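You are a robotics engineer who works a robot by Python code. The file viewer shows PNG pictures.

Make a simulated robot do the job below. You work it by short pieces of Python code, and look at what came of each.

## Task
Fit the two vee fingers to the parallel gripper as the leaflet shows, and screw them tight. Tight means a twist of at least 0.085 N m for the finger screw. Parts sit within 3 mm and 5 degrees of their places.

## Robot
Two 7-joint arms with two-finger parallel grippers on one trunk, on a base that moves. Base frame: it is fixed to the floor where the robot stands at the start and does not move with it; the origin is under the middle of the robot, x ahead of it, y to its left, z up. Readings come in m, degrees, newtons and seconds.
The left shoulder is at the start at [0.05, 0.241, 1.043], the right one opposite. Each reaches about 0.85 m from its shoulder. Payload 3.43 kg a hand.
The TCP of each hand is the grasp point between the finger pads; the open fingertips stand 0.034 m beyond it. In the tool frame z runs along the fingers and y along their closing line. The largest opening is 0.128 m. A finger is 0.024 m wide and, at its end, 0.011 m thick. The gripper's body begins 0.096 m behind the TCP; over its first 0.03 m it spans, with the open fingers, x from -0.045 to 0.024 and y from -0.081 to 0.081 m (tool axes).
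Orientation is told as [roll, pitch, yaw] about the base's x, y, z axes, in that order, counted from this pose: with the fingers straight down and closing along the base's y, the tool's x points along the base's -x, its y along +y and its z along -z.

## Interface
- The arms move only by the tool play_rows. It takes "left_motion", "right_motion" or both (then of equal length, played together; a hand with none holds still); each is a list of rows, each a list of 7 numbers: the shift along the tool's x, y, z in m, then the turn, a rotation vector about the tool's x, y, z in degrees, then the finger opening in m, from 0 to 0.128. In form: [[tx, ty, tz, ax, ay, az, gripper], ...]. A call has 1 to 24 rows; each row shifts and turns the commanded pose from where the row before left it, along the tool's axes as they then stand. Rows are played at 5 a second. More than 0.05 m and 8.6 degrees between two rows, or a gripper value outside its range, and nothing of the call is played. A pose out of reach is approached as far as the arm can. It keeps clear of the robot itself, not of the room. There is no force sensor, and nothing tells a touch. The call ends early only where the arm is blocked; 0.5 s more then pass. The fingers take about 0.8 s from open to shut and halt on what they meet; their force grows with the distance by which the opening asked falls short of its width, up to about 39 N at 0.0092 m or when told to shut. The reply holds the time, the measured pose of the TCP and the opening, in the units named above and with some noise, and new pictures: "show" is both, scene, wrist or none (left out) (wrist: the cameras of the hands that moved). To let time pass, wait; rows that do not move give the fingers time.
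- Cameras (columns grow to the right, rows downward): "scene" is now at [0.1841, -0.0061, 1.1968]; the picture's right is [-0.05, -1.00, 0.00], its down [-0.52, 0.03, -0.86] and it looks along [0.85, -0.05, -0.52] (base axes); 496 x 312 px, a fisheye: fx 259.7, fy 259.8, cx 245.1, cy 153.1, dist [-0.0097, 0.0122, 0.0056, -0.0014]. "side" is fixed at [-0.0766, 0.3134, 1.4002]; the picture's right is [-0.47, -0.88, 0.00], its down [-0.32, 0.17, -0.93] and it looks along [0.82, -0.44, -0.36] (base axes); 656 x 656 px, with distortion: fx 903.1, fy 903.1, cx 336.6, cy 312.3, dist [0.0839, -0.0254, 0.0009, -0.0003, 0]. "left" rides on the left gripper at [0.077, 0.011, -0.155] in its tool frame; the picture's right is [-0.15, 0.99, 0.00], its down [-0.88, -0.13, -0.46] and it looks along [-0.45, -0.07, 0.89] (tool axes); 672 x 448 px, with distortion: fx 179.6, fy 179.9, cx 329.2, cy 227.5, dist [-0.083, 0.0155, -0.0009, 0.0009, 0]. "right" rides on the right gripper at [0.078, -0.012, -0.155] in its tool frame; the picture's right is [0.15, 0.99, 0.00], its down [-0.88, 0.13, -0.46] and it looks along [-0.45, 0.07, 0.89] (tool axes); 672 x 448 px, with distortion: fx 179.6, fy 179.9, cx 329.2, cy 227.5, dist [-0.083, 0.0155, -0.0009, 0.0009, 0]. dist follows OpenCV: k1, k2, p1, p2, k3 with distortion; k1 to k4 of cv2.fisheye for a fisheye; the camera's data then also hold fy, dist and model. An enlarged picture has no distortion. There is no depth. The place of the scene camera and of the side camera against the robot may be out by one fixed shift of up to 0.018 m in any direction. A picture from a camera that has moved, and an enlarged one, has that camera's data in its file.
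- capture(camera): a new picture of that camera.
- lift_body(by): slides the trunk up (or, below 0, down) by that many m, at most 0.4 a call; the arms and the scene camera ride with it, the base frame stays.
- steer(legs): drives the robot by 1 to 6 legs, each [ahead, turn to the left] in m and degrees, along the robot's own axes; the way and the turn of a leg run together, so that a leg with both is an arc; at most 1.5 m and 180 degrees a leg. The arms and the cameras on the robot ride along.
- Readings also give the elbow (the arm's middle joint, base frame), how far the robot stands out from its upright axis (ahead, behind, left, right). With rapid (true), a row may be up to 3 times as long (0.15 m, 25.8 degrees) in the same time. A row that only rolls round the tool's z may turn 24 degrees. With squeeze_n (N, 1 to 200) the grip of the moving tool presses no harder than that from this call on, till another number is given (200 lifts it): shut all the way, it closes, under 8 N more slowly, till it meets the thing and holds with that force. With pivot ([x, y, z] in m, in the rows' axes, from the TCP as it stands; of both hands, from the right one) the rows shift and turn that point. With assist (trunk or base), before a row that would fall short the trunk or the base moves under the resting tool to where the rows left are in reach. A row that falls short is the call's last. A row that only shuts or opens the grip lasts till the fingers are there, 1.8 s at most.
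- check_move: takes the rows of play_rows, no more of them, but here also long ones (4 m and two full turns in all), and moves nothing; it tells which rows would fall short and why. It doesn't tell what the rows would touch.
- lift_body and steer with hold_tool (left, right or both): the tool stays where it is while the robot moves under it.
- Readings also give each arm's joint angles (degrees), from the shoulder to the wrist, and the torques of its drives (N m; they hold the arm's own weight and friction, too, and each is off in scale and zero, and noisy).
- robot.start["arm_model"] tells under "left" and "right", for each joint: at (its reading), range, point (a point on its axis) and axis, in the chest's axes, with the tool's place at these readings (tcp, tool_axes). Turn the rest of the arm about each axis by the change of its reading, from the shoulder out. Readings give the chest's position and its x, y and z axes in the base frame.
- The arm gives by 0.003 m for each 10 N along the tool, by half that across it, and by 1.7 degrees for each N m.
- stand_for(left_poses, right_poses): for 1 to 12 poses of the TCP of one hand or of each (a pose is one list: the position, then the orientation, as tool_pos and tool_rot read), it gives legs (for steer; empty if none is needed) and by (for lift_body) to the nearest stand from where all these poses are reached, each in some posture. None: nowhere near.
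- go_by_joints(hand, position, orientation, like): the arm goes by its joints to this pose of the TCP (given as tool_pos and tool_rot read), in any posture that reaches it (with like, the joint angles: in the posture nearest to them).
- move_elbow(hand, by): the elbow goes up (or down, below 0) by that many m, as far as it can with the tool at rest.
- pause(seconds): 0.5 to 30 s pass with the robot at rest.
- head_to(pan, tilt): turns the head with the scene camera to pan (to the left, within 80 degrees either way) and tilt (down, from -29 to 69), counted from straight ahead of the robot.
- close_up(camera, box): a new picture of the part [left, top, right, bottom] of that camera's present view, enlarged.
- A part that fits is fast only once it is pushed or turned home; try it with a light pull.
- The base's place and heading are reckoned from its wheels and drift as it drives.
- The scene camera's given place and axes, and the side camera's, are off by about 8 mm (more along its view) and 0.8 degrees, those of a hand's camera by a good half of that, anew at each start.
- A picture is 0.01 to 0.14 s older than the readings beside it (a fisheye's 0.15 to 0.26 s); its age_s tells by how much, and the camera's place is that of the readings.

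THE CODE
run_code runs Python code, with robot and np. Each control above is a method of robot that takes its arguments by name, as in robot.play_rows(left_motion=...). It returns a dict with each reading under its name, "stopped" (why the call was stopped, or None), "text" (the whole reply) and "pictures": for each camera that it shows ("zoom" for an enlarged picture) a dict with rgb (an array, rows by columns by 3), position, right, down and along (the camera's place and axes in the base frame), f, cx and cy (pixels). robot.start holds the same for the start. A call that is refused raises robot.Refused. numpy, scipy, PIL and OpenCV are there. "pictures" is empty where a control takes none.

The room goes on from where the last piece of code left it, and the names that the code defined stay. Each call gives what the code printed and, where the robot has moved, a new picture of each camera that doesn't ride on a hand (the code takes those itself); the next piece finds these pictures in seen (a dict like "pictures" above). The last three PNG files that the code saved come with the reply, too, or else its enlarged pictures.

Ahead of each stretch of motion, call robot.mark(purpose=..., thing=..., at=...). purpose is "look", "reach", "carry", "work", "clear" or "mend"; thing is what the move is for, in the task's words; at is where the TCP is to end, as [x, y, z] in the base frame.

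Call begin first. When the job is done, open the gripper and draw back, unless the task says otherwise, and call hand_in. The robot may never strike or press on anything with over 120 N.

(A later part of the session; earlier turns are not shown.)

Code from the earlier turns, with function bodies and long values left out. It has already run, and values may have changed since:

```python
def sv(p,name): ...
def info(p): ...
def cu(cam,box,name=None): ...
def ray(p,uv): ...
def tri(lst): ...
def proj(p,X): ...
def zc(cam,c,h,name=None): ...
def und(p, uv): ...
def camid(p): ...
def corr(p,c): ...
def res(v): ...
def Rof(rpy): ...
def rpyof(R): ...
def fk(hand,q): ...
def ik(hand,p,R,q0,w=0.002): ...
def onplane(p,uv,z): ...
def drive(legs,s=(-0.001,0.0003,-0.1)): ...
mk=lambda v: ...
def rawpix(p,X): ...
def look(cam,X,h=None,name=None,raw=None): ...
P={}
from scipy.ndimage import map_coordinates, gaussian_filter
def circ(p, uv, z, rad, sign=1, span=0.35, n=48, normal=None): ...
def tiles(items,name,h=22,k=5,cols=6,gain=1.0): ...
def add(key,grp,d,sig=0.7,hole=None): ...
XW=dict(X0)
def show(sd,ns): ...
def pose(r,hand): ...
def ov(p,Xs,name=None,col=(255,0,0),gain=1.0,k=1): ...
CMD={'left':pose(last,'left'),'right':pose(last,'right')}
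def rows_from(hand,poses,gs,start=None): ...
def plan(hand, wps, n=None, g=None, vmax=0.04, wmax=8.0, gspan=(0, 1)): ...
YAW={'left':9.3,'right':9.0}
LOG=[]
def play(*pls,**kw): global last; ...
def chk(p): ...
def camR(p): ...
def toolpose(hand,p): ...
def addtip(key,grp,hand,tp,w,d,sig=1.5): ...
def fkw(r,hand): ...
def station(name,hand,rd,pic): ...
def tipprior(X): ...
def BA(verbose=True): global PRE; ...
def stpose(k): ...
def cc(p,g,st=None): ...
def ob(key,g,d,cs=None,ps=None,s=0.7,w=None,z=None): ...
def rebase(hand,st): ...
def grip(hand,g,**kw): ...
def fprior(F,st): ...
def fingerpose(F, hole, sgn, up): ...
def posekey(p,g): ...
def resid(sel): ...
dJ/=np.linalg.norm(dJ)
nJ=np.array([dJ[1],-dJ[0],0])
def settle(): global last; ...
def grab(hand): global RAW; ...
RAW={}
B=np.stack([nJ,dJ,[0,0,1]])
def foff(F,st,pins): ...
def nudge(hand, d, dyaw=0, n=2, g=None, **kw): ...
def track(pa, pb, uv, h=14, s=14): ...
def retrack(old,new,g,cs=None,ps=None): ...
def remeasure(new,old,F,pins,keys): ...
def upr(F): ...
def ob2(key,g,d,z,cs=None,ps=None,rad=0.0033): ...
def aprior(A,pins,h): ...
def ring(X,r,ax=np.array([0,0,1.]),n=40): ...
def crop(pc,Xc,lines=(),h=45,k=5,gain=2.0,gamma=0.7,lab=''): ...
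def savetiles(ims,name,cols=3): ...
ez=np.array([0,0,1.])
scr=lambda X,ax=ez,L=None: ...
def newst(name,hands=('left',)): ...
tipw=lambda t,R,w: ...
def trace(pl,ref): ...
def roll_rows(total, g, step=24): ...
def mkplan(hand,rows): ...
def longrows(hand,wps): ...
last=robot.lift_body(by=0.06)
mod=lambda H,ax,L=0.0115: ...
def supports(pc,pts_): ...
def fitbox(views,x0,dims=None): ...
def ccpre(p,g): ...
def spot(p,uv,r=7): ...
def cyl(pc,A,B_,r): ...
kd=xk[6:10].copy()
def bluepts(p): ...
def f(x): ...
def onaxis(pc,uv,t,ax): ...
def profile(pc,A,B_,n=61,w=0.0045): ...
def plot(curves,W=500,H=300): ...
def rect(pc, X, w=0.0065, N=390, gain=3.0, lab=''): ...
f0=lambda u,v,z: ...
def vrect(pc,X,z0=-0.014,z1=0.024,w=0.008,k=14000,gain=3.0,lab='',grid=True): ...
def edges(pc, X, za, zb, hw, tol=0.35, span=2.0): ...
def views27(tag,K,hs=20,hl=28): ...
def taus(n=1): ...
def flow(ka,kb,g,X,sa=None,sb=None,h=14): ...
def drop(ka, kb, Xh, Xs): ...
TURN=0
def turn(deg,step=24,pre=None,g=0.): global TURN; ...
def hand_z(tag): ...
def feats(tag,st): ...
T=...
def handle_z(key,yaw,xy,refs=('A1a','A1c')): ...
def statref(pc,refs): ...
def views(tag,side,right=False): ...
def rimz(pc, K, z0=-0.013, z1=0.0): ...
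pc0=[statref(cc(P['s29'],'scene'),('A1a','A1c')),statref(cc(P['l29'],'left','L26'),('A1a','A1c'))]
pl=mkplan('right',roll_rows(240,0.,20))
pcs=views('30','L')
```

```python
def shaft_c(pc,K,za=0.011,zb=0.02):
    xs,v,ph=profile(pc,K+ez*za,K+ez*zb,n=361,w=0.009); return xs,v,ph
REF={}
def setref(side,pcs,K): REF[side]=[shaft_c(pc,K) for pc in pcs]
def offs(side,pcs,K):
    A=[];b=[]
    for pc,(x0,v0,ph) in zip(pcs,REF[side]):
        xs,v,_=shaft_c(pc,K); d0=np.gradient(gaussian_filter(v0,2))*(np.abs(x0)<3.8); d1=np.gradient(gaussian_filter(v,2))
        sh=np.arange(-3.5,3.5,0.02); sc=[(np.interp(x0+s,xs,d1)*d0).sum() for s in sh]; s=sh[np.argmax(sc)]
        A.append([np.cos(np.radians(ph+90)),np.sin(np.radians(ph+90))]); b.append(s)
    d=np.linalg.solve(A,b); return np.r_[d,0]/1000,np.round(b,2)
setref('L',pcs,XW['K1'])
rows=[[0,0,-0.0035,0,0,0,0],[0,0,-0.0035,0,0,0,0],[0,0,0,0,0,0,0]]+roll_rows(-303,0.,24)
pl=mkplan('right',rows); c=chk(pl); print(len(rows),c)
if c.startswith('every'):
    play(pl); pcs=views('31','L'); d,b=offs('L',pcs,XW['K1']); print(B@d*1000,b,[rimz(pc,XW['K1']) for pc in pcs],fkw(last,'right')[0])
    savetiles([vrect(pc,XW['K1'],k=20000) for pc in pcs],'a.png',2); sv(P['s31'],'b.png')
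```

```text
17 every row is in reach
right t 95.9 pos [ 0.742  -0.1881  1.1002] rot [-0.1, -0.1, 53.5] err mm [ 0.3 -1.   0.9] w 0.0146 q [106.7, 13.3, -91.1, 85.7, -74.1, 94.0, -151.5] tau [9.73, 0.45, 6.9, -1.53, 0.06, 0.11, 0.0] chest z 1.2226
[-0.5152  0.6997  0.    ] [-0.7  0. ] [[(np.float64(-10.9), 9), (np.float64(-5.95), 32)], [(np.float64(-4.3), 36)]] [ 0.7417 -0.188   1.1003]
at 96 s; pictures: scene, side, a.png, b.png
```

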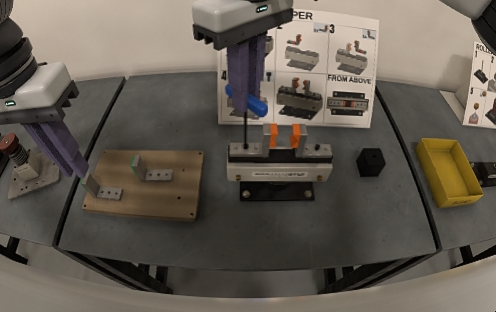

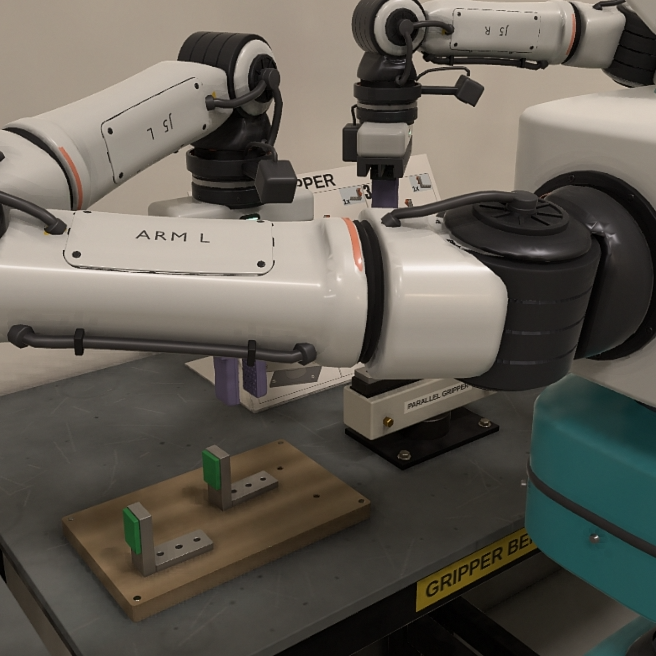

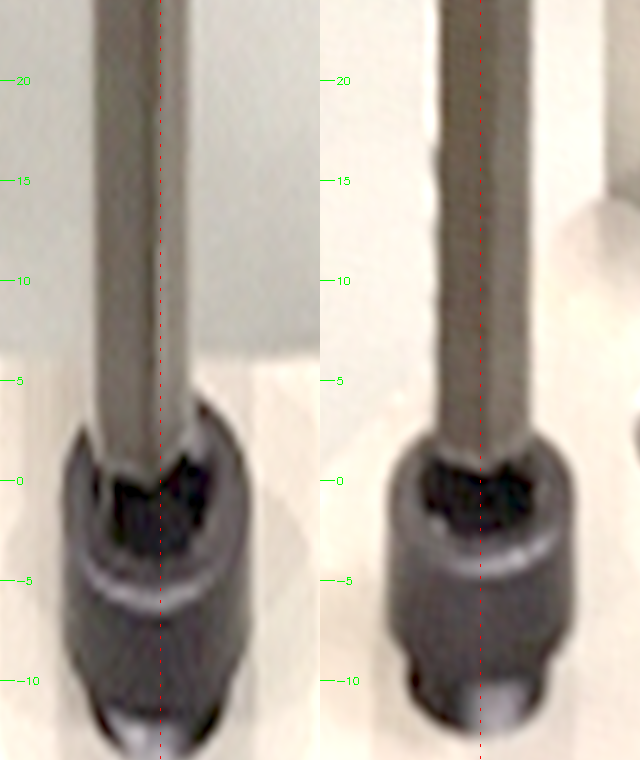

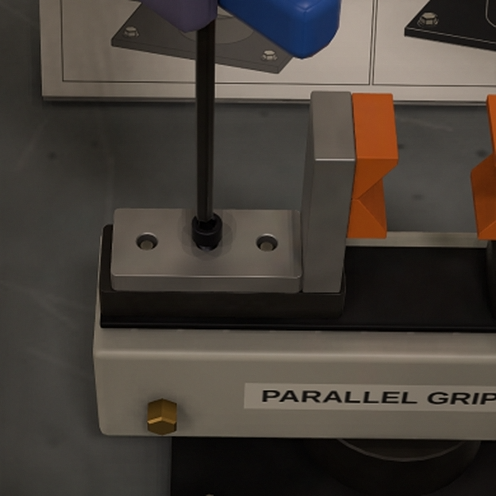

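```python
def insert(d,down,tag,side):
    p,R=CMD['right']; poses=[(p-d-ez*z,R) for z in(0.002,down*0.6,down)]
    play(dict(hand='right',rows=rows_from('right',poses,[0.]*3),end=poses[-1],yaw=YAW['right'],g=0.)); zs=fkw(last,'right')[0][2]
    pcs=views(tag,side); print('fk z',zs,fkw(last,'right')[0][2],last['right_joint torques']); return pcs
z31=fkw(last,'right')[0][2]
pcs=insert(d,0.0084,'32','L')
print(handle_z('s31',53.5,(XW['K1']+d)[:2]),handle_z('s32',53.5,XW['K1'][:2]))
savetiles([vrect(pc,XW['K1'],k=20000) for pc in pcs],'a.png',2)
```

```text
right t 97.1 pos [ 0.7425 -0.1865  1.0927] rot [-0.3, 0.2, 53.4] err mm [0.2 1.2 1.8] w 0.0146 q [106.1, 13.2, -91.5, 85.8, -74.7, 93.5, -151.3] tau [8.64, 0.91, 6.05, -0.79, 0.03, -0.46, 0.03] chest z 1.2227
fk z 1.093983141662532 1.0937459907105929 [8.55, 0.49, 6.21, -1.11, 0.05, -0.44, -0.01]
[1076.89 1076.5  1076.32 1076.24 1076.24] [1070.05 1069.54 1069.29 1069.09 1069.1 ]
at 98 s; pictures: scene, side, a.png
```

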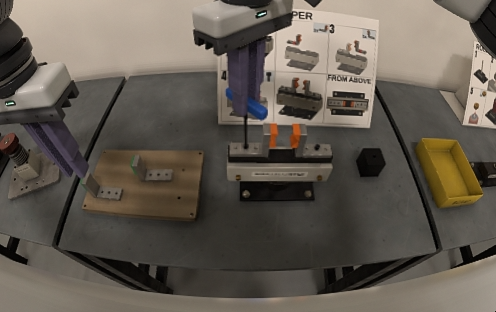

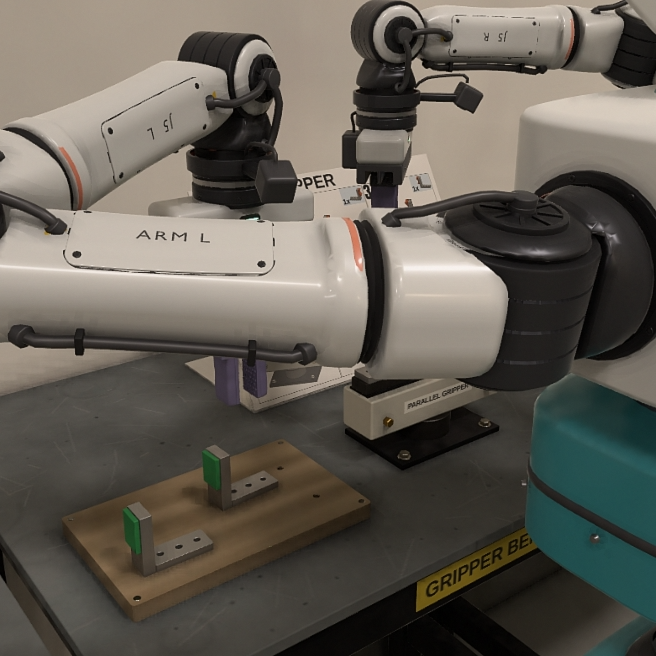

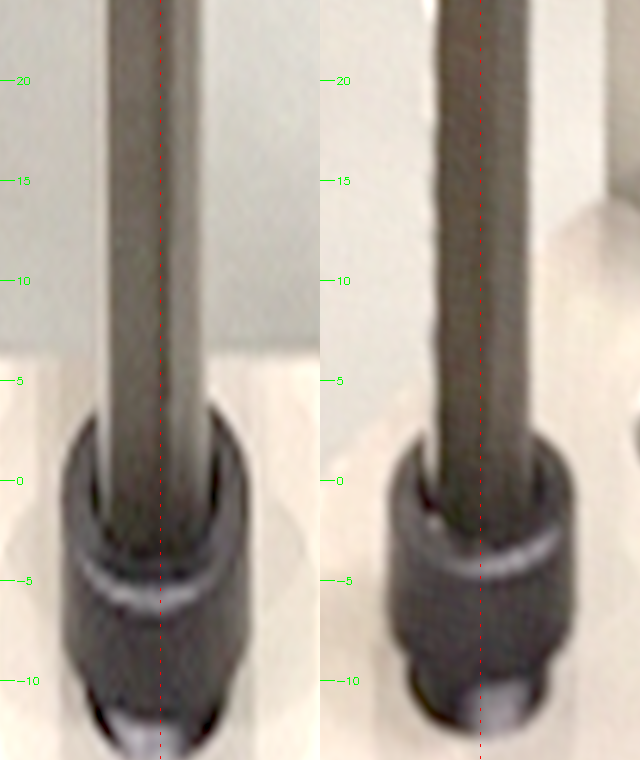

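```python
def stroke(deg=303,back=303):
    turn(deg,22); print('  end of stroke tau7',last['right_joint torques'][6],'fk z',fkw(last,'right')[0][2].round(4))
    if last['stopped']: return False
    play(mkplan('right',[[0,0,-0.0035,0,0,0,0],[0,0,-0.0035,0,0,0,0],[0,0,0,0,0,0,0]]+roll_rows(-back,0.,24))); return not last['stopped']
c=chk(mkplan('right',roll_rows(303,0.,22))); print(c)
if c.startswith('every') and stroke():
    pcs=views('33','L'); d,b=offs('L',pcs,XW['K1']); print(B@d*1000,b,[rimz(pc,XW['K1']) for pc in pcs],fkw(last,'right')[0],handle_z('s33',53.5,(XW['K1']+d)[:2]))
    savetiles([vrect(pc,XW['K1'],k=20000) for pc in pcs],'a.png',2)
```

```text
every row is in reach
right t 101.0 pos [ 0.7428 -0.1877  1.0926] rot [-0.1, 0.4, 110.4] err mm [0.5 0.  1.7] w 0.0146 q [133.1, 3.4, -128.2, 86.1, -40.7, 68.3, 136.0] tau [7.74, 1.8, 4.08, -2.39, 0.4, -0.45, 0.01] chest z 1.2231
  end of stroke tau7 0.01 fk z 1.0927
right t 104.8 pos [ 0.7425 -0.1879  1.0985] rot [-0.1, -0.1, 53.5] err mm [ 0.2 -0.2  0.6] w 0.0146 q [105.5, 13.4, -90.2, 85.9, -75.3, 94.4, -151.3] tau [9.25, 1.42, 7.08, -1.34, -0.01, -0.02, -0.03] chest z 1.2242
[0.0549 0.6    0.    ] [-0.6 -0.4] [[(np.float64(-6.75), 39), (np.float64(-5.15), 10)], [(np.float64(-5.15), 36)]] [ 0.7431 -0.1877  1.0989] [1074.77 1074.4  1074.23 1074.21 1074.32]
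at 105 s; pictures: scene, side, a.png
```

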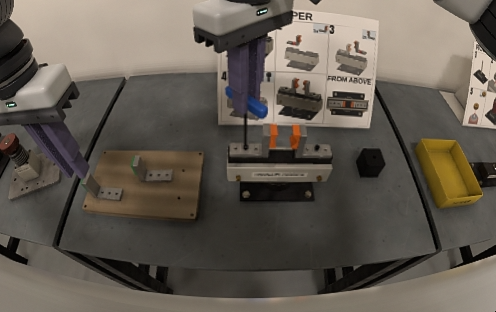

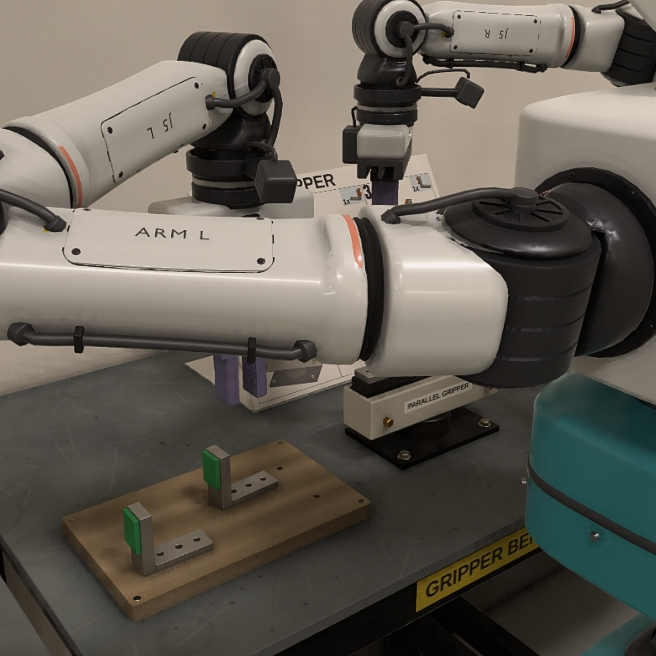

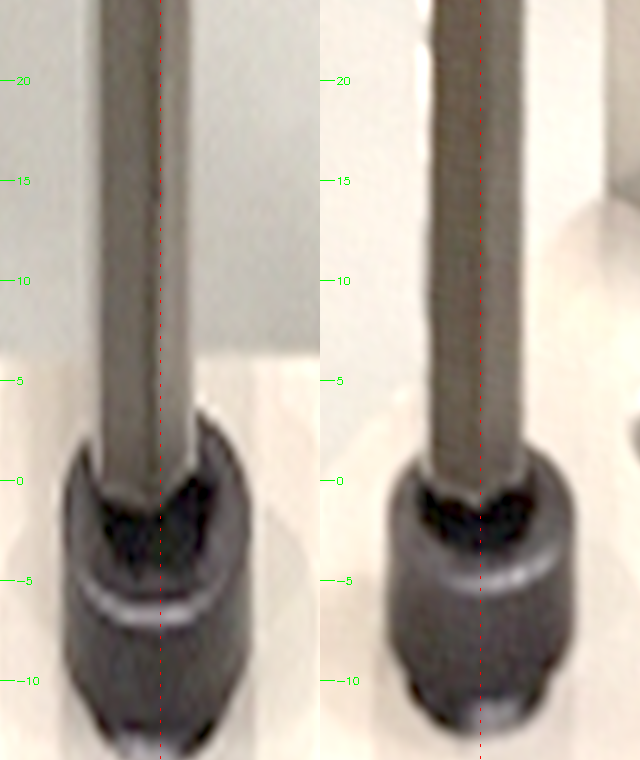

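```python
def ins(d,down):
    p,R=CMD['right']; z0=fkw(last,'right')[0][2]; poses=[(p-d-ez*z,R) for z in(0.0012,down*0.6,down)]
    play(dict(hand='right',rows=rows_from('right',poses,[0.]*3),end=poses[-1],yaw=YAW['right'],g=0.)); dz=z0-fkw(last,'right')[0][2]
    print('  went down',round(dz*1000,1),'of',round(down*1000,1)); return down-dz<0.0026
def lookL(tag):
    global d,pcs,hz,rim
    pcs=views(tag,'L'); d,b=offs('L',pcs,XW['K1']); hz=handle_z('s'+tag,53.5,(XW['K1']+d)[:2])[1:].mean(); rims=[max(rimz(pc,XW['K1']),key=lambda x:x[1])[0] for pc in pcs]
    rim=(rims[0]+5.3+rims[1]+3.65)/2
    print('off',B@d*1000,'rims',rims,'sunk',rim,'handle',hz); savetiles([vrect(pc,XW['K1'],k=20000) for pc in pcs],'a.png',2)
if ins(d,0.0070) and stroke(): lookL('34')
```

```text
right t 106.1 pos [ 0.7425 -0.1871  1.0929] rot [-0.3, 0.0, 53.3] err mm [0.2 1.2 2. ] w 0.0146 q [105.0, 13.4, -90.6, 86.3, -75.8, 93.9, -151.0] tau [8.65, 0.4, 5.94, -1.29, -0.06, -0.23, -0.04] chest z 1.2242
  went down 6.8 of 7.0
right t 109.5 pos [ 0.7427 -0.1877  1.0904] rot [-0.3, 0.2, 110.6] err mm [ 0.4  0.6 -0.5] w 0.0146 q [131.7, 4.8, -126.1, 86.4, -43.0, 69.3, 137.2] tau [8.0, 3.1, 4.69, -3.08, 0.39, 0.18, -0.01] chest z 1.2222
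  end of stroke tau7 -0.01 fk z 1.0918
right t 113.3 pos [ 0.7434 -0.1871  1.0998] rot [0.0, -0.1, 53.7] err mm [1.1 1.2 1.9] w 0.0146 q [104.8, 13.4, -89.0, 85.7, -76.0, 95.4, -151.5] tau [9.38, 0.93, 6.43, -0.77, -0.05, -0.09, 0.02] chest z 1.2237
off [0.2997 0.2002 0.    ] rims [np.float64(-7.5), np.float64(-6.05)] sunk -2.3 handle 1074.8625
at 114 s; pictures: scene, side, a.png
```

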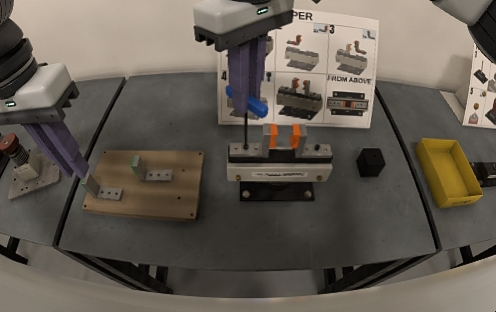

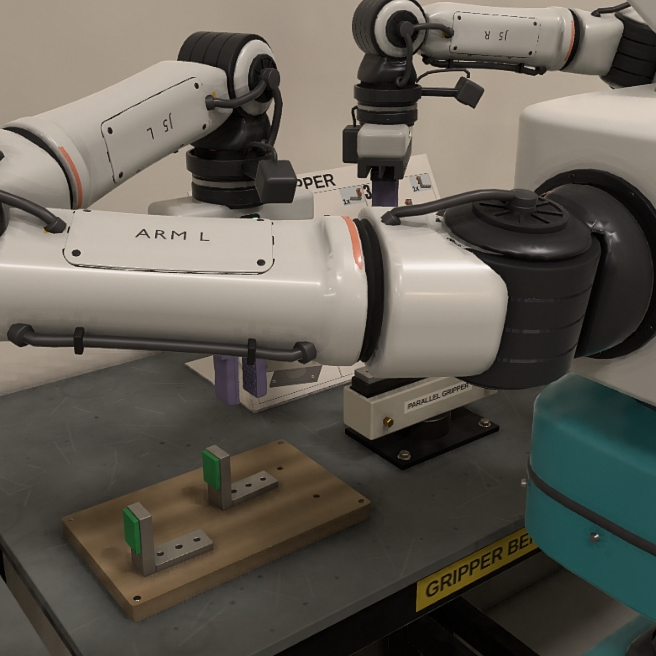

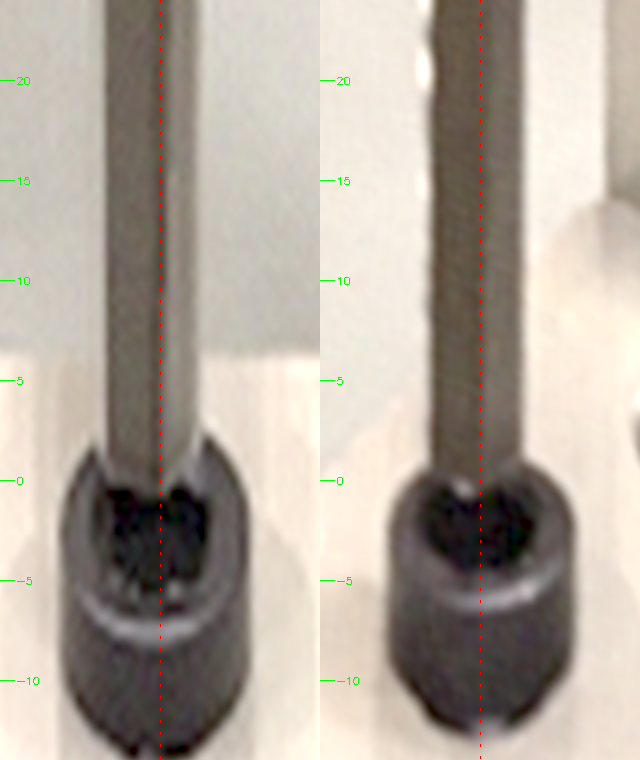

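```python
downL=lambda: (hz-(1069.95+rim)+1.2)/1000
if ins(d,downL()) and stroke(): lookL('35')
```

```text
right t 114.5 pos [ 0.7423 -0.1901  1.0911] rot [-0.1, -0.3, 53.5] err mm [ 0.2 -1.5  1.6] w 0.0146 q [104.1, 13.9, -89.4, 86.8, -76.7, 94.5, -150.9] tau [8.18, 0.62, 5.38, -1.07, -0.04, 0.09, -0.05] chest z 1.2238
  went down 7.1 of 8.4
right t 118.0 pos [ 0.7425 -0.1892  1.0905] rot [-0.7, 0.0, 110.3] err mm [ 0.4 -0.6  1. ] w 0.0146 q [130.5, 5.9, -124.3, 87.3, -45.7, 69.5, 139.3] tau [7.24, 1.97, 3.97, -2.03, 0.41, 0.3, -0.03] chest z 1.2237
  end of stroke tau7 -0.03 fk z 1.0912
right t 121.7 pos [ 0.7422 -0.1886  1.0979] rot [-0.1, -0.3, 53.8] err mm [ 0.1 -0.   1.4] w 0.0146 q [103.7, 13.9, -88.1, 86.7, -77.3, 95.6, -150.9] tau [9.71, 1.17, 6.9, -1.0, -0.05, -0.1, -0.02] chest z 1.2242
off [ 0.2724 -0.6399  0.    ] rims [np.float64(-8.65), np.float64(-6.8)] sunk -3.25 handle 1072.5375
at 122 s; pictures: scene, side, a.png
```

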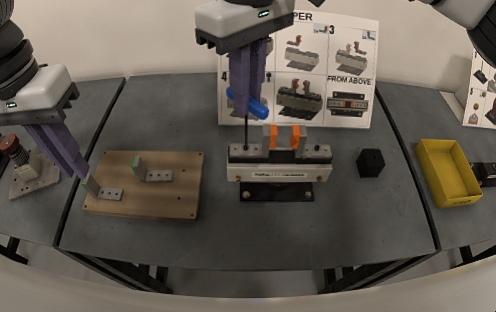

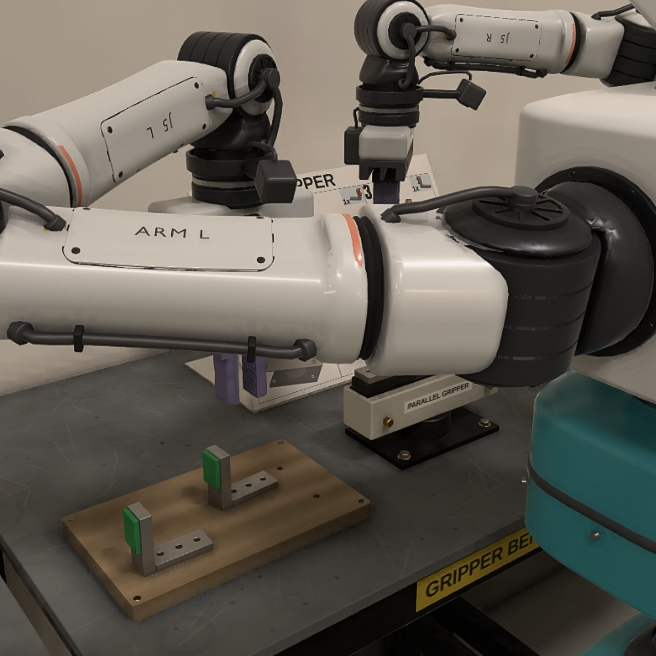

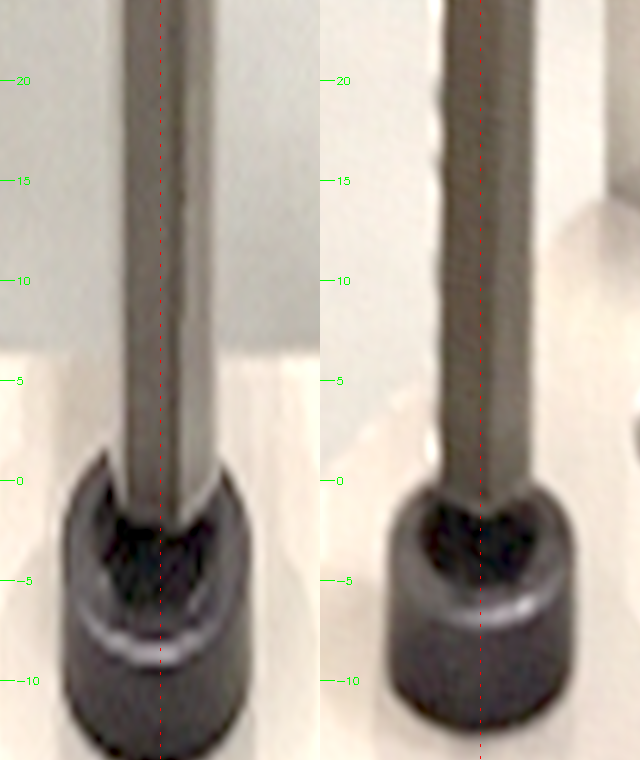

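```python
def step(deg,**kw):
    global last,TURN
    pl=mkplan('right',roll_rows(deg,0.,22) if abs(deg)>22 else [[0,0,0,0,0,deg,0.]]); TURN+=deg
    last=robot.play_rows(right_motion=pl['rows'],**kw); CMD['right']=pl['end']; YAW['right']=pl['yaw']; LOG.append(last)
    print('yaw cmd %.1f'%YAW['right'],'read',last['right_tool_rot'][2],'q7',last['right_joint angles'][6],'tau',last['right_joint torques'][4:],'w',last['right_gripper_width'],last['stopped'] or '')
    return last['right_joint torques'][6],last['right_gripper_width']
if ins(d,downL()):
    yA=YAW['right']; t7,w0=step(140,squeeze_n=8)
    while abs(t7)<0.075 and yA-YAW['right']<300 and not last['stopped']:
        t7,w=step(12)
        if w>w0+0.0005: break
    print('turned',yA-YAW['right'])
```

```text
right t 123.0 pos [ 0.7425 -0.1872  1.0912] rot [-0.4, -0.2, 53.6] err mm [0.8 0.8 1.7] w 0.0146 q [103.2, 13.6, -88.6, 86.8, -77.8, 95.2, -150.6] tau [9.12, 0.56, 6.29, -0.84, 0.02, -0.45, -0.01] chest z 1.2243
  went down 5.8 of 7.0
yaw cmd -86.6 read -86.1 q7 -13.6 tau [0.18, 0.43, -0.03] w 0.0152 
yaw cmd -98.6 read -98.1 q7 -1.9 tau [0.0, 0.37, -0.01] w 0.0152 
yaw cmd -110.6 read -110.4 q7 9.9 tau [0.13, -0.05, 0.03] w 0.0152 
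yaw cmd -122.6 read -122.3 q7 21.1 tau [0.03, 0.1, 0.01] w 0.0152 
yaw cmd -134.6 read -134.1 q7 32.8 tau [0.18, 0.43, 0.0] w 0.0152 
yaw cmd -146.6 read -146.3 q7 44.2 tau [0.42, 0.31, -0.02] w 0.0152 
yaw cmd -158.6 read -158.3 q7 55.8 tau [0.34, 0.25, -0.04] w 0.0152 
yaw cmd -170.6 read -170.5 q7 66.8 tau [0.13, 0.28, -0.04] w 0.0152 
yaw cmd -182.6 read 177.8 q7 78.1 tau [0.26, 0.1, 0.02] w 0.0152 
yaw cmd -194.6 read 165.8 q7 89.4 tau [0.32, 0.08, 0.02] w 0.0152 
yaw cmd -206.6 read 153.7 q7 100.4 tau [0.3, 0.26, -0.02] w 0.0152 
yaw cmd -218.6 read 141.7 q7 111.6 tau [0.28, 0.08, 0.03] w 0.0152 
yaw cmd -230.6 read 129.9 q7 122.5 tau [-0.11, 0.25, 0.03] w 0.0152 
yaw cmd -242.6 read 117.7 q7 133.7 tau [-0.06, 0.44, 0.0] w 0.0152 
yaw cmd -254.6 read 105.6 q7 143.9 tau [-0.19, 0.56, -0.05] w 0.0152 
turned 307.99999999999966
at 134 s; pictures: scene, side
```

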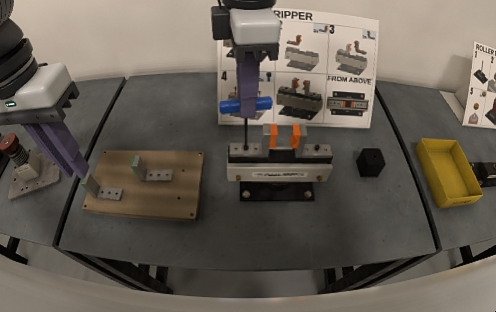

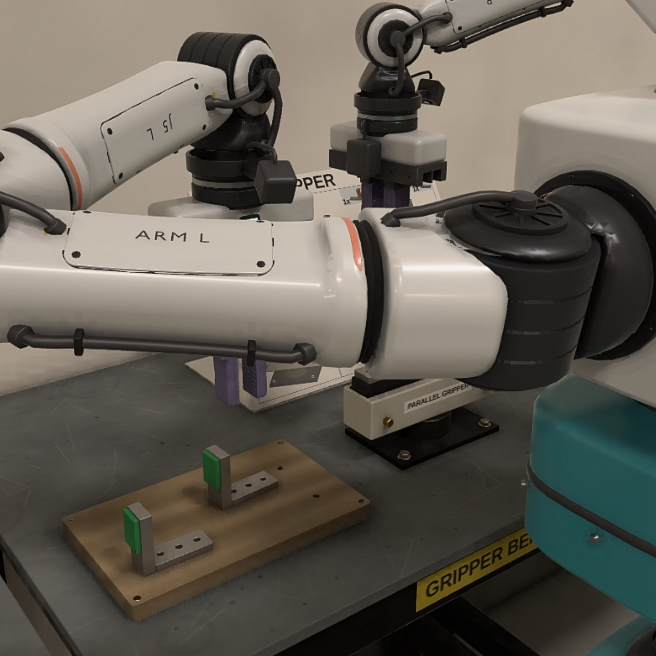

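```python
pcs=views('36','L'); print([rimz(pc,XW['K1']) for pc in pcs],last['right_joint torques'],fkw(last,'right')[0])
def headmodel(K,z): return [ring(K+ez*z,0.0044),ring(K+ez*(z-0.0057),0.0047)]
P['s36z']=look('scene',XW['K1'],h=20); P['l36z']=look('left',XW['K1'],h=28,raw=RAW['left'])
savetiles([vrect(pc,XW['K1'],z0=-0.02,z1=0.012,k=20000) for pc in pcs],'a.png',2)
savetiles([crop(statref(cc(P['s36z'],'scene'),('A1a','A1c')),XW['K1']-ez*0.006,h=100,k=3,gain=2.5),crop(statref(cc(P['l36z'],'left','L26'),('A1a','A1c')),XW['K1']-ez*0.006,h=100,k=3,gain=2.5)],'b.png',2)
```

```text
[[(np.float64(-11.15), 9), (np.float64(-9.45), 38)], [(np.float64(-7.75), 36)]] [8.42, 3.03, 4.17, -2.93, -0.19, 0.48, -0.04] [ 0.7435 -0.1873  1.0895]
at 134 s; pictures: scene, side, a.png, b.png
```

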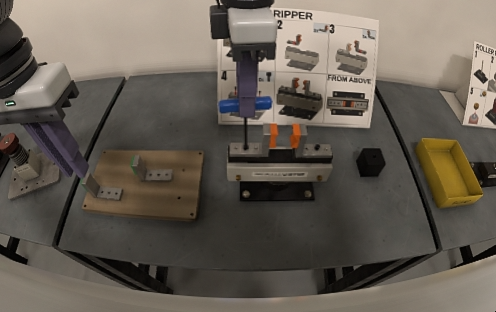

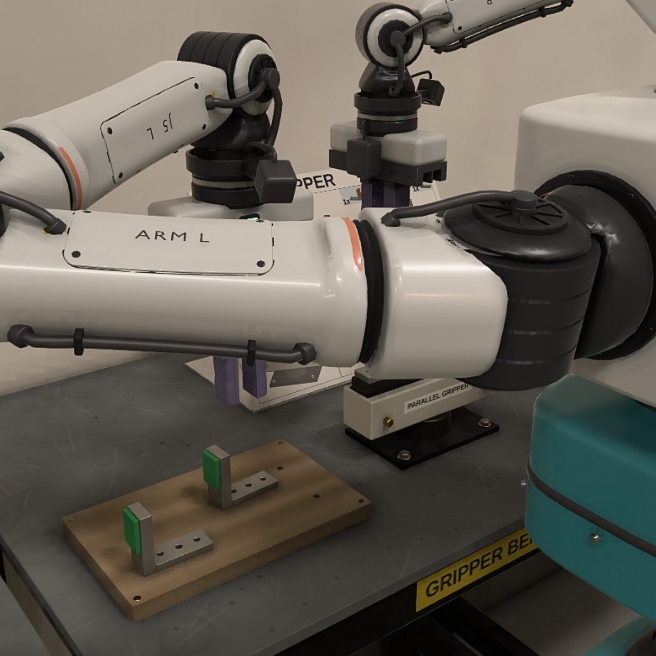

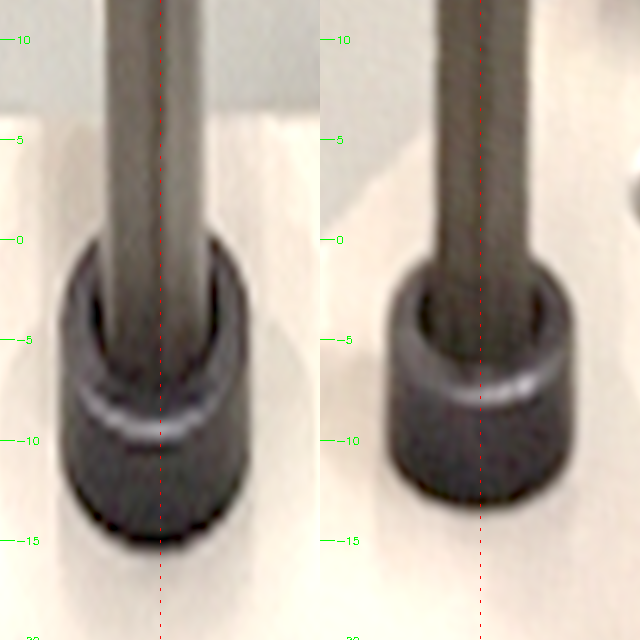

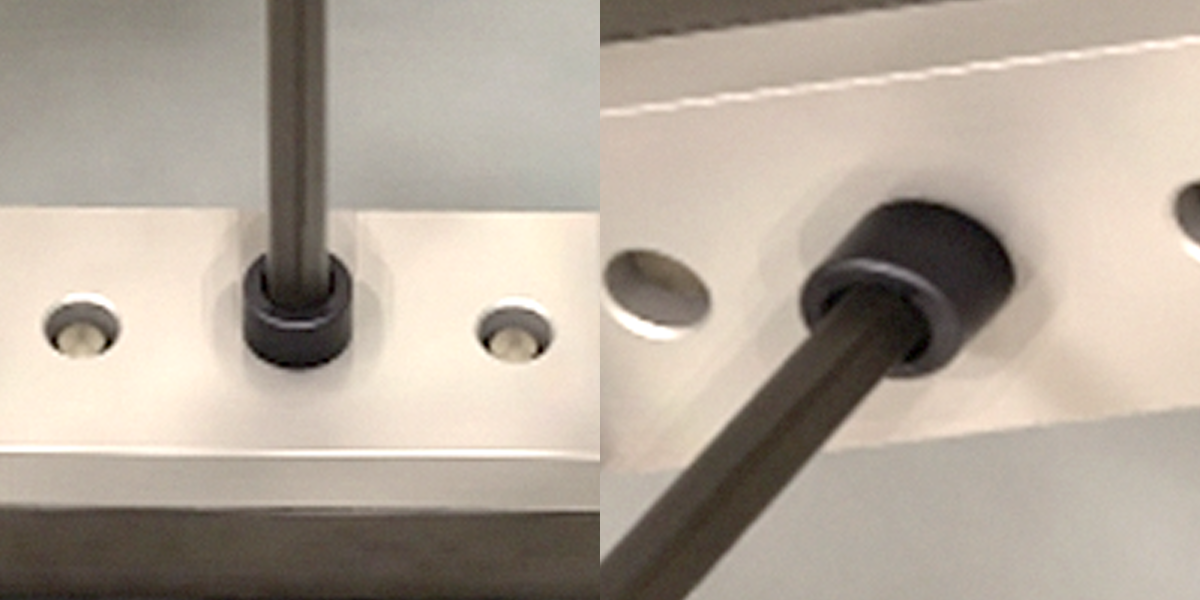

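```python
play(mkplan('right',[[0,0,-0.0035,0,0,0,0],[0,0,-0.0035,0,0,0,0],[0,0,0,0,0,0,0]]+roll_rows(-243,0.,24)))
pcs=views('37','L'); d,b=offs('L',pcs,XW['K1']); hz=handle_z('s37',YAW['right'],(XW['K1']+d)[:2]); print(B@d*1000,b,hz,YAW['right'],fkw(last,'right')[0]); hz=hz[1:].mean(); rim=-4.1
savetiles([vrect(pc,XW['K1'],z0=-0.02,z1=0.022,k=16000) for pc in pcs],'a.png',2)
```

```text
right t 137.9 pos [ 0.7429 -0.1865  1.0978] rot [-0.2, -0.3, -11.0] err mm [1.2 1.5 1.3] w 0.0152 q [107.5, 13.2, -92.6, 85.9, -73.5, 92.9, -87.0] tau [8.99, 1.88, 6.84, -1.18, -0.04, -0.11, -0.04] chest z 1.2214
[-0.2821 -0.4601  0.    ] [0.46 0.5 ] [1073.64 1073.73 1073.94 1073.67 1073.55] -11.59260958515722 [ 0.7436 -0.1876  1.0963]
at 138 s; pictures: scene, side, a.png
```

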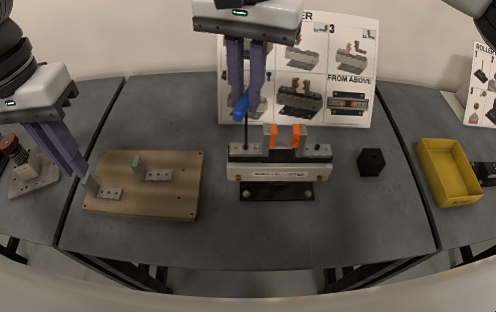

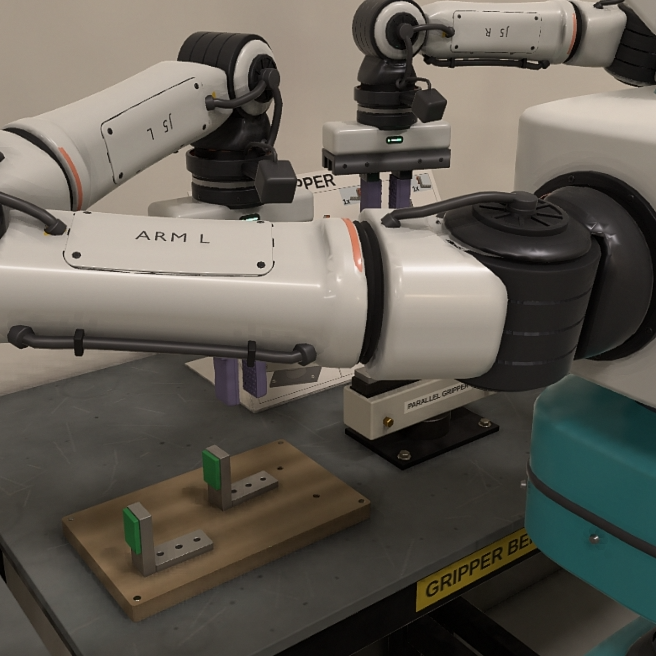

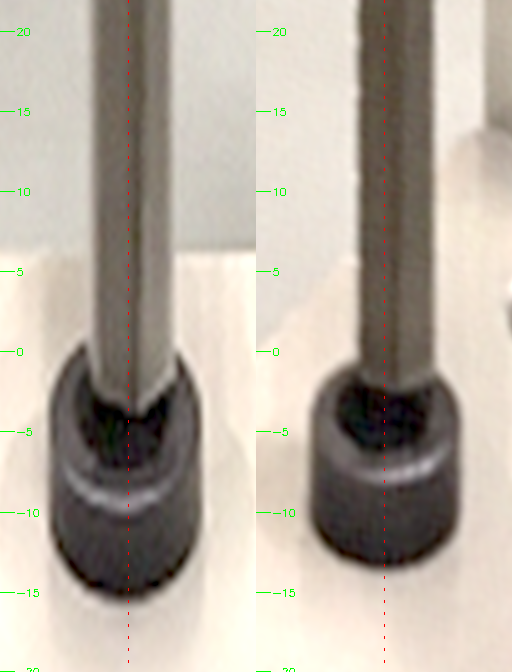

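```python
if ins(d,0.0081):
    yA=YAW['right']; t7=0; w0=0.0152
    while abs(t7)<0.075 and yA-YAW['right']<235 and not last['stopped']:
        t7,w=step(12)
        if w>w0+0.0005: break
    print('turned',yA-YAW['right'])
```

```text
right t 139.2 pos [ 0.7433 -0.1878  1.0904] rot [0.1, -0.2, -11.3] err mm [ 1.4 -0.3  2. ] w 0.0152 q [106.7, 13.5, -92.9, 86.4, -74.1, 91.9, -86.8] tau [8.48, 0.11, 6.03, -1.21, 0.03, 0.09, -0.02] chest z 1.2214
  went down 7.4 of 8.1
yaw cmd -23.6 read -23.5 q7 -75.0 tau [0.34, 0.19, -0.04] w 0.0152 
yaw cmd -35.6 read -35.5 q7 -62.9 tau [0.13, 0.08, 0.0] w 0.0152 
yaw cmd -47.6 read -47.5 q7 -51.0 tau [0.23, 0.06, -0.06] w 0.0152 
yaw cmd -59.6 read -59.4 q7 -39.5 tau [0.34, 0.09, 0.01] w 0.0152 
yaw cmd -71.6 read -71.5 q7 -28.0 tau [0.19, -0.12, 0.03] w 0.0152 
yaw cmd -83.6 read -83.4 q7 -16.2 tau [0.06, -0.12, 0.01] w 0.0152 
yaw cmd -95.6 read -95.6 q7 -4.4 tau [0.16, -0.01, -0.02] w 0.0152 
yaw cmd -107.6 read -107.6 q7 7.4 tau [0.04, -0.03, 0.0] w 0.0152 
yaw cmd -119.6 read -119.4 q7 18.8 tau [0.11, -0.14, 0.02] w 0.0152 
yaw cmd -131.6 read -131.5 q7 30.2 tau [0.09, -0.04, 0.0] w 0.0152 
yaw cmd -143.6 read -143.5 q7 41.9 tau [0.02, -0.1, -0.04] w 0.0152 
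yaw cmd -155.6 read -155.2 q7 53.0 tau [0.07, 0.11, -0.05] w 0.0152 
yaw cmd -167.6 read -167.5 q7 64.7 tau [0.02, -0.08, 0.02] w 0.0152 
yaw cmd -179.6 read -179.2 q7 75.7 tau [0.28, 0.12, -0.02] w 0.0152 
yaw cmd -191.6 read 168.8 q7 86.5 tau [0.33, 0.23, 0.03] w 0.0152 
yaw cmd -203.6 read 156.8 q7 98.1 tau [0.18, 0.12, 0.04] w 0.0152 
yaw cmd -215.6 read 145.0 q7 108.9 tau [0.12, 0.09, 0.07] w 0.0152 
yaw cmd -227.6 read 133.1 q7 120.2 tau [0.41, 0.09, 0.1] w 0.0152 
turned 215.99999999999986
at 150 s; pictures: scene, side
```

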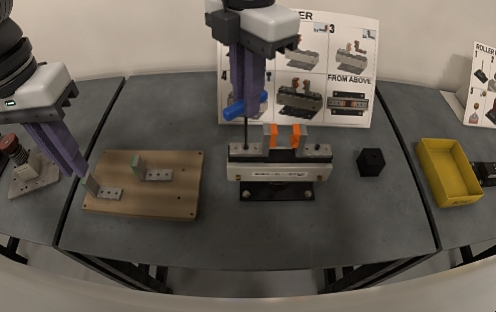

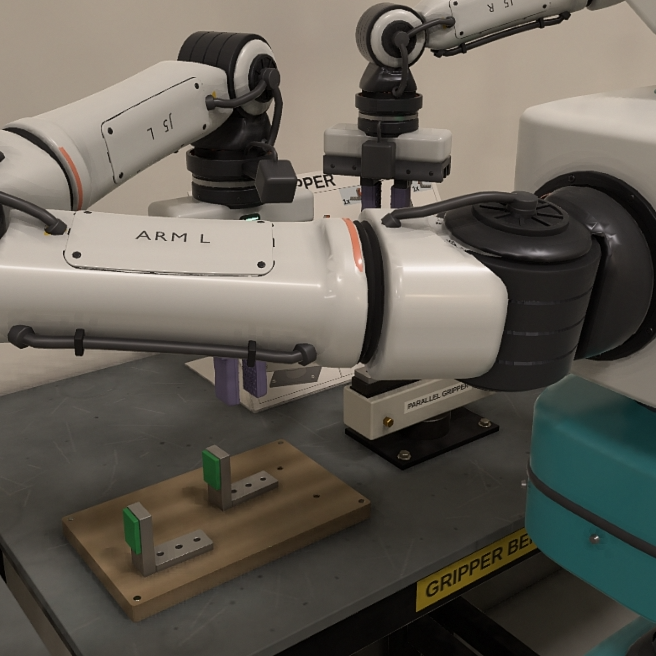

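```python
base7=np.mean([r_['right_joint torques'][6] for r_ in LOG[-45:-6]]); print('zero',base7,np.std([r_['right_joint torques'][6] for r_ in LOG[-45:-6]]))
def avg7(n=5):
    global last
    v=[]
    for i in range(n): last=robot.pause(seconds=0.5); v.append(last['right_joint torques'][6])
    print(v,'mean over zero %.3f'%(np.mean(v)-base7),last['right_tool_rot'],last['right_gripper_width']); return np.mean(v)-base7
avg7(4)
P['s38']=look('scene',XW['K1']+[0,0,0.01]); pc=statref(cc(P['s38'],'scene'),('A1a','A1c')); print(rimz(pc,XW['K1'])); savetiles([vrect(pc,XW['K1'],z0=-0.02,z1=0.012,k=20000)],'a.png',1)
```

```text
zero -0.010256410256410256 0.026841145174772783
[0.08, 0.03, 0.05, 0.04] mean over zero 0.060 [-0.3, 0.0, 132.9] 0.0152
[(np.float64(-9.7), 38)]
at 152 s; pictures: scene, side, a.png
```

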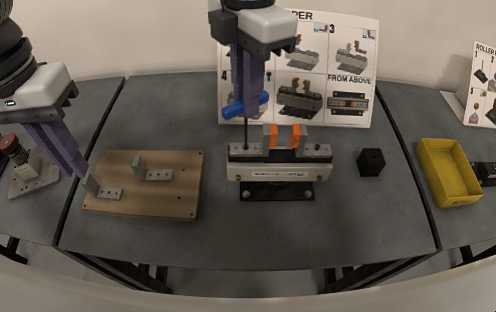

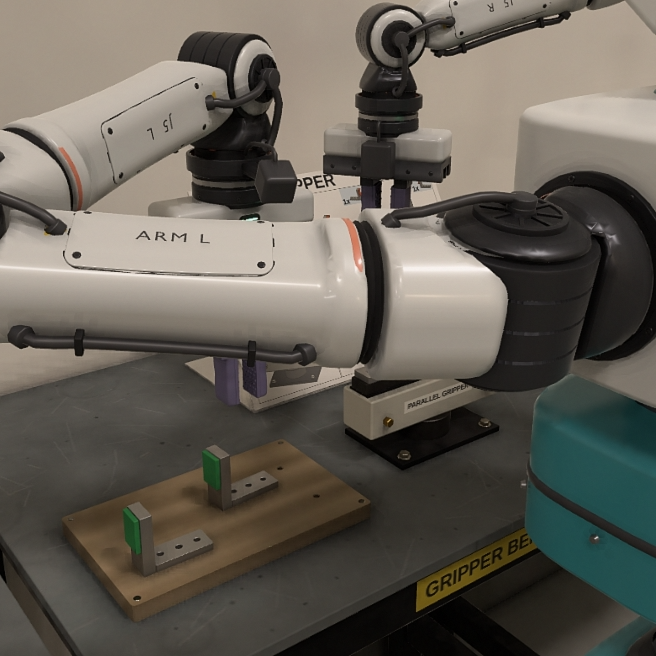

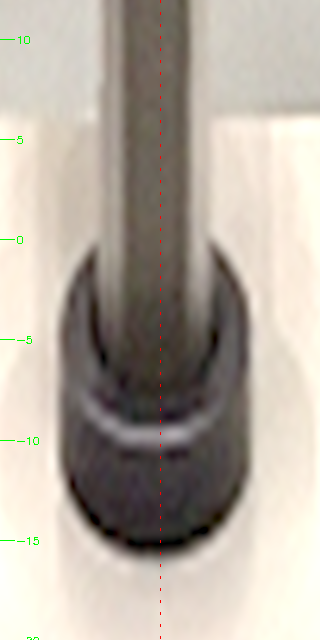

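```python
hist=[]
while last['right_joint angles'][6]<156 and not last['stopped']:
    t7,w=step(11); hist.append(t7-base7)
    if w>w0+0.0005 or hist[-1]>0.2 or (len(hist)>1 and np.mean(hist[-2:])>0.15): break
avg7(3)
```

```text
yaw cmd -238.6 read 121.8 q7 130.2 tau [0.33, 0.05, 0.07] w 0.0152 
yaw cmd -249.6 read 110.8 q7 140.2 tau [0.2, -0.08, 0.12] w 0.0152 
yaw cmd -260.6 read 99.9 q7 150.3 tau [0.21, -0.39, 0.15] w 0.0153 
yaw cmd -271.6 read 89.1 q7 160.0 tau [0.14, -0.24, 0.2] w 0.0153 
[0.09, 0.08, 0.08] mean over zero 0.094 [-0.3, 0.1, 88.8] 0.0153
at 156 s; pictures: scene, side
```

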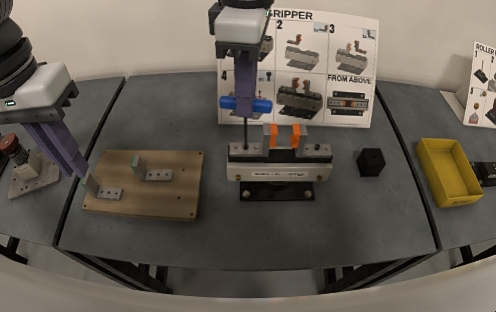

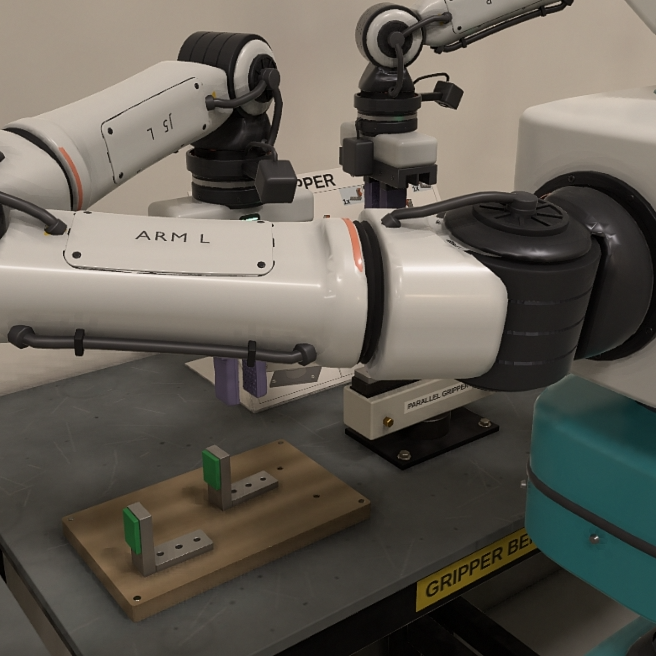

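```python
def handle_in_hand(key=None):
    grab('right'); t,R=toolpose('right',RAW['right']); p=look('right',t+R@[0,0,0.0225],h=80,raw=RAW['right'])
    if key: P[key]=p
    return hfit(p)
def hfit(p):
    pc=cc(p,'right','tool'); im=p['rgb'].astype(float); s=gaussian_filter(im[...,2]-im[...,0],0.7); out=[]
    for x in(0.034,-0.034):
        ys=np.linspace(-0.016,0.016,321); xs=x+np.linspace(-0.002,0.002,9)
        q=proj(pc,np.stack([xs[:,None]+0*ys,ys+0*xs[:,None],0.018+0*xs[:,None]*ys],-1)); v=map_coordinates(s,[q[...,1],q[...,0]],order=1).mean(0)
        k=np.where(v>0.6*v.max())[0]; out.append((ys[k[0]]*1000,ys[k[-1]]*1000))
    return np.round(out,2).ravel()
print('unloaded',hfit(P['r25'])); print('rest',handle_in_hand('ra'))
t7,w=step(7); print('just after',handle_in_hand('rb'))
for i in range(4):
    last=robot.pause(seconds=0.5); print(last['right_joint torques'][6],last['right_joint angles'][6],last['right_gripper_width'],handle_in_hand('rc'))
sv(P['rc'],'a.png')
```

```text
unloaded [-8.   6.3 -2.3  6.8]
rest [-7.   7.1 -2.7  7.9]
yaw cmd -278.6 read 82.1 q7 166.1 tau [0.19, -0.16, 0.17] w 0.0153 
just after [-7.1  7.1 -2.6  8. ]
0.11 166.2 0.0153 [-7.2  7.1 -2.6  8. ]
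0.1 166.2 0.0153 [-7.2  7.1 -2.6  8. ]
0.08 166.2 0.0153 [-7.1  7.1 -2.6  8. ]
0.11 166.1 0.0153 [-7.2  7.1 -2.5  8. ]
at 158 s; pictures: scene, side, a.png
```

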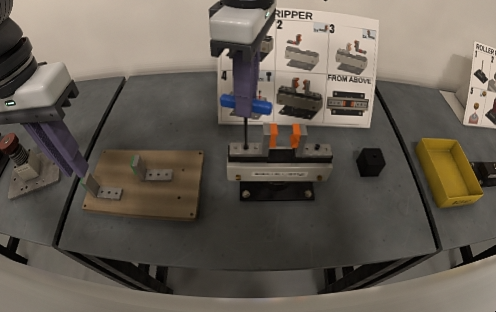

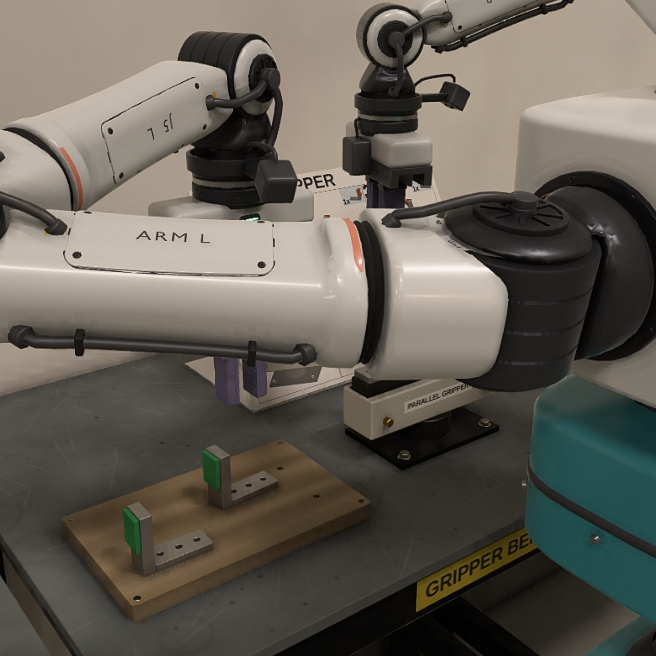

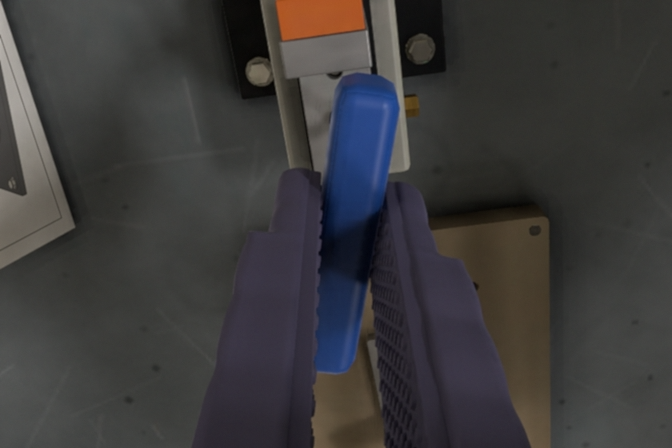

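```python
play(mkplan('right',[[0,0,0,0,0,-3,0],[0,0,0,0,0,0,0],[0,0,-0.0035,0,0,0,0],[0,0,-0.0035,0,0,0,0],[0,0,0,0,0,0,0]]+roll_rows(-60,0.,24)),squeeze_n=15)
pcs=views('39','L'); print([edges(pc,XW['K1'],-0.010,-0.006,4.7)[0] for pc in pcs],[rimz(pc,XW['K1']) for pc in pcs],YAW['right'],fkw(last,'right')[0])
savetiles([vrect(pc,XW['K1'],z0=-0.02,z1=0.022,k=16000) for pc in pcs],'a.png',2)
savetiles([plot(profile(pc,XW['K1']+ez*0.011,XW['K1']+ez*0.02)) for pc in pcs],'b.png',2)
```

```text
right t 160.4 pos [ 0.744  -0.1877  1.0974] rot [0.0, 0.1, 144.6] err mm [ 2.1 -0.2  2. ] w 0.0151 q [124.3, 9.2, -115.4, 86.0, -53.9, 76.5, 109.2] tau [9.21, 1.56, 5.6, -2.63, -0.08, 0.0, 0.01] chest z 1.2231
[np.float64(-0.1999999999999984), np.float64(0.0500000000000016)] [[(np.float64(-9.75), 33), (np.float64(-3.05), 15)], [(np.float64(-8.25), 38), (np.float64(-3.15), 16)]] -215.5926095851571 [ 0.7433 -0.1885  1.0955]
at 161 s; pictures: scene, side, a.png, b.png
```

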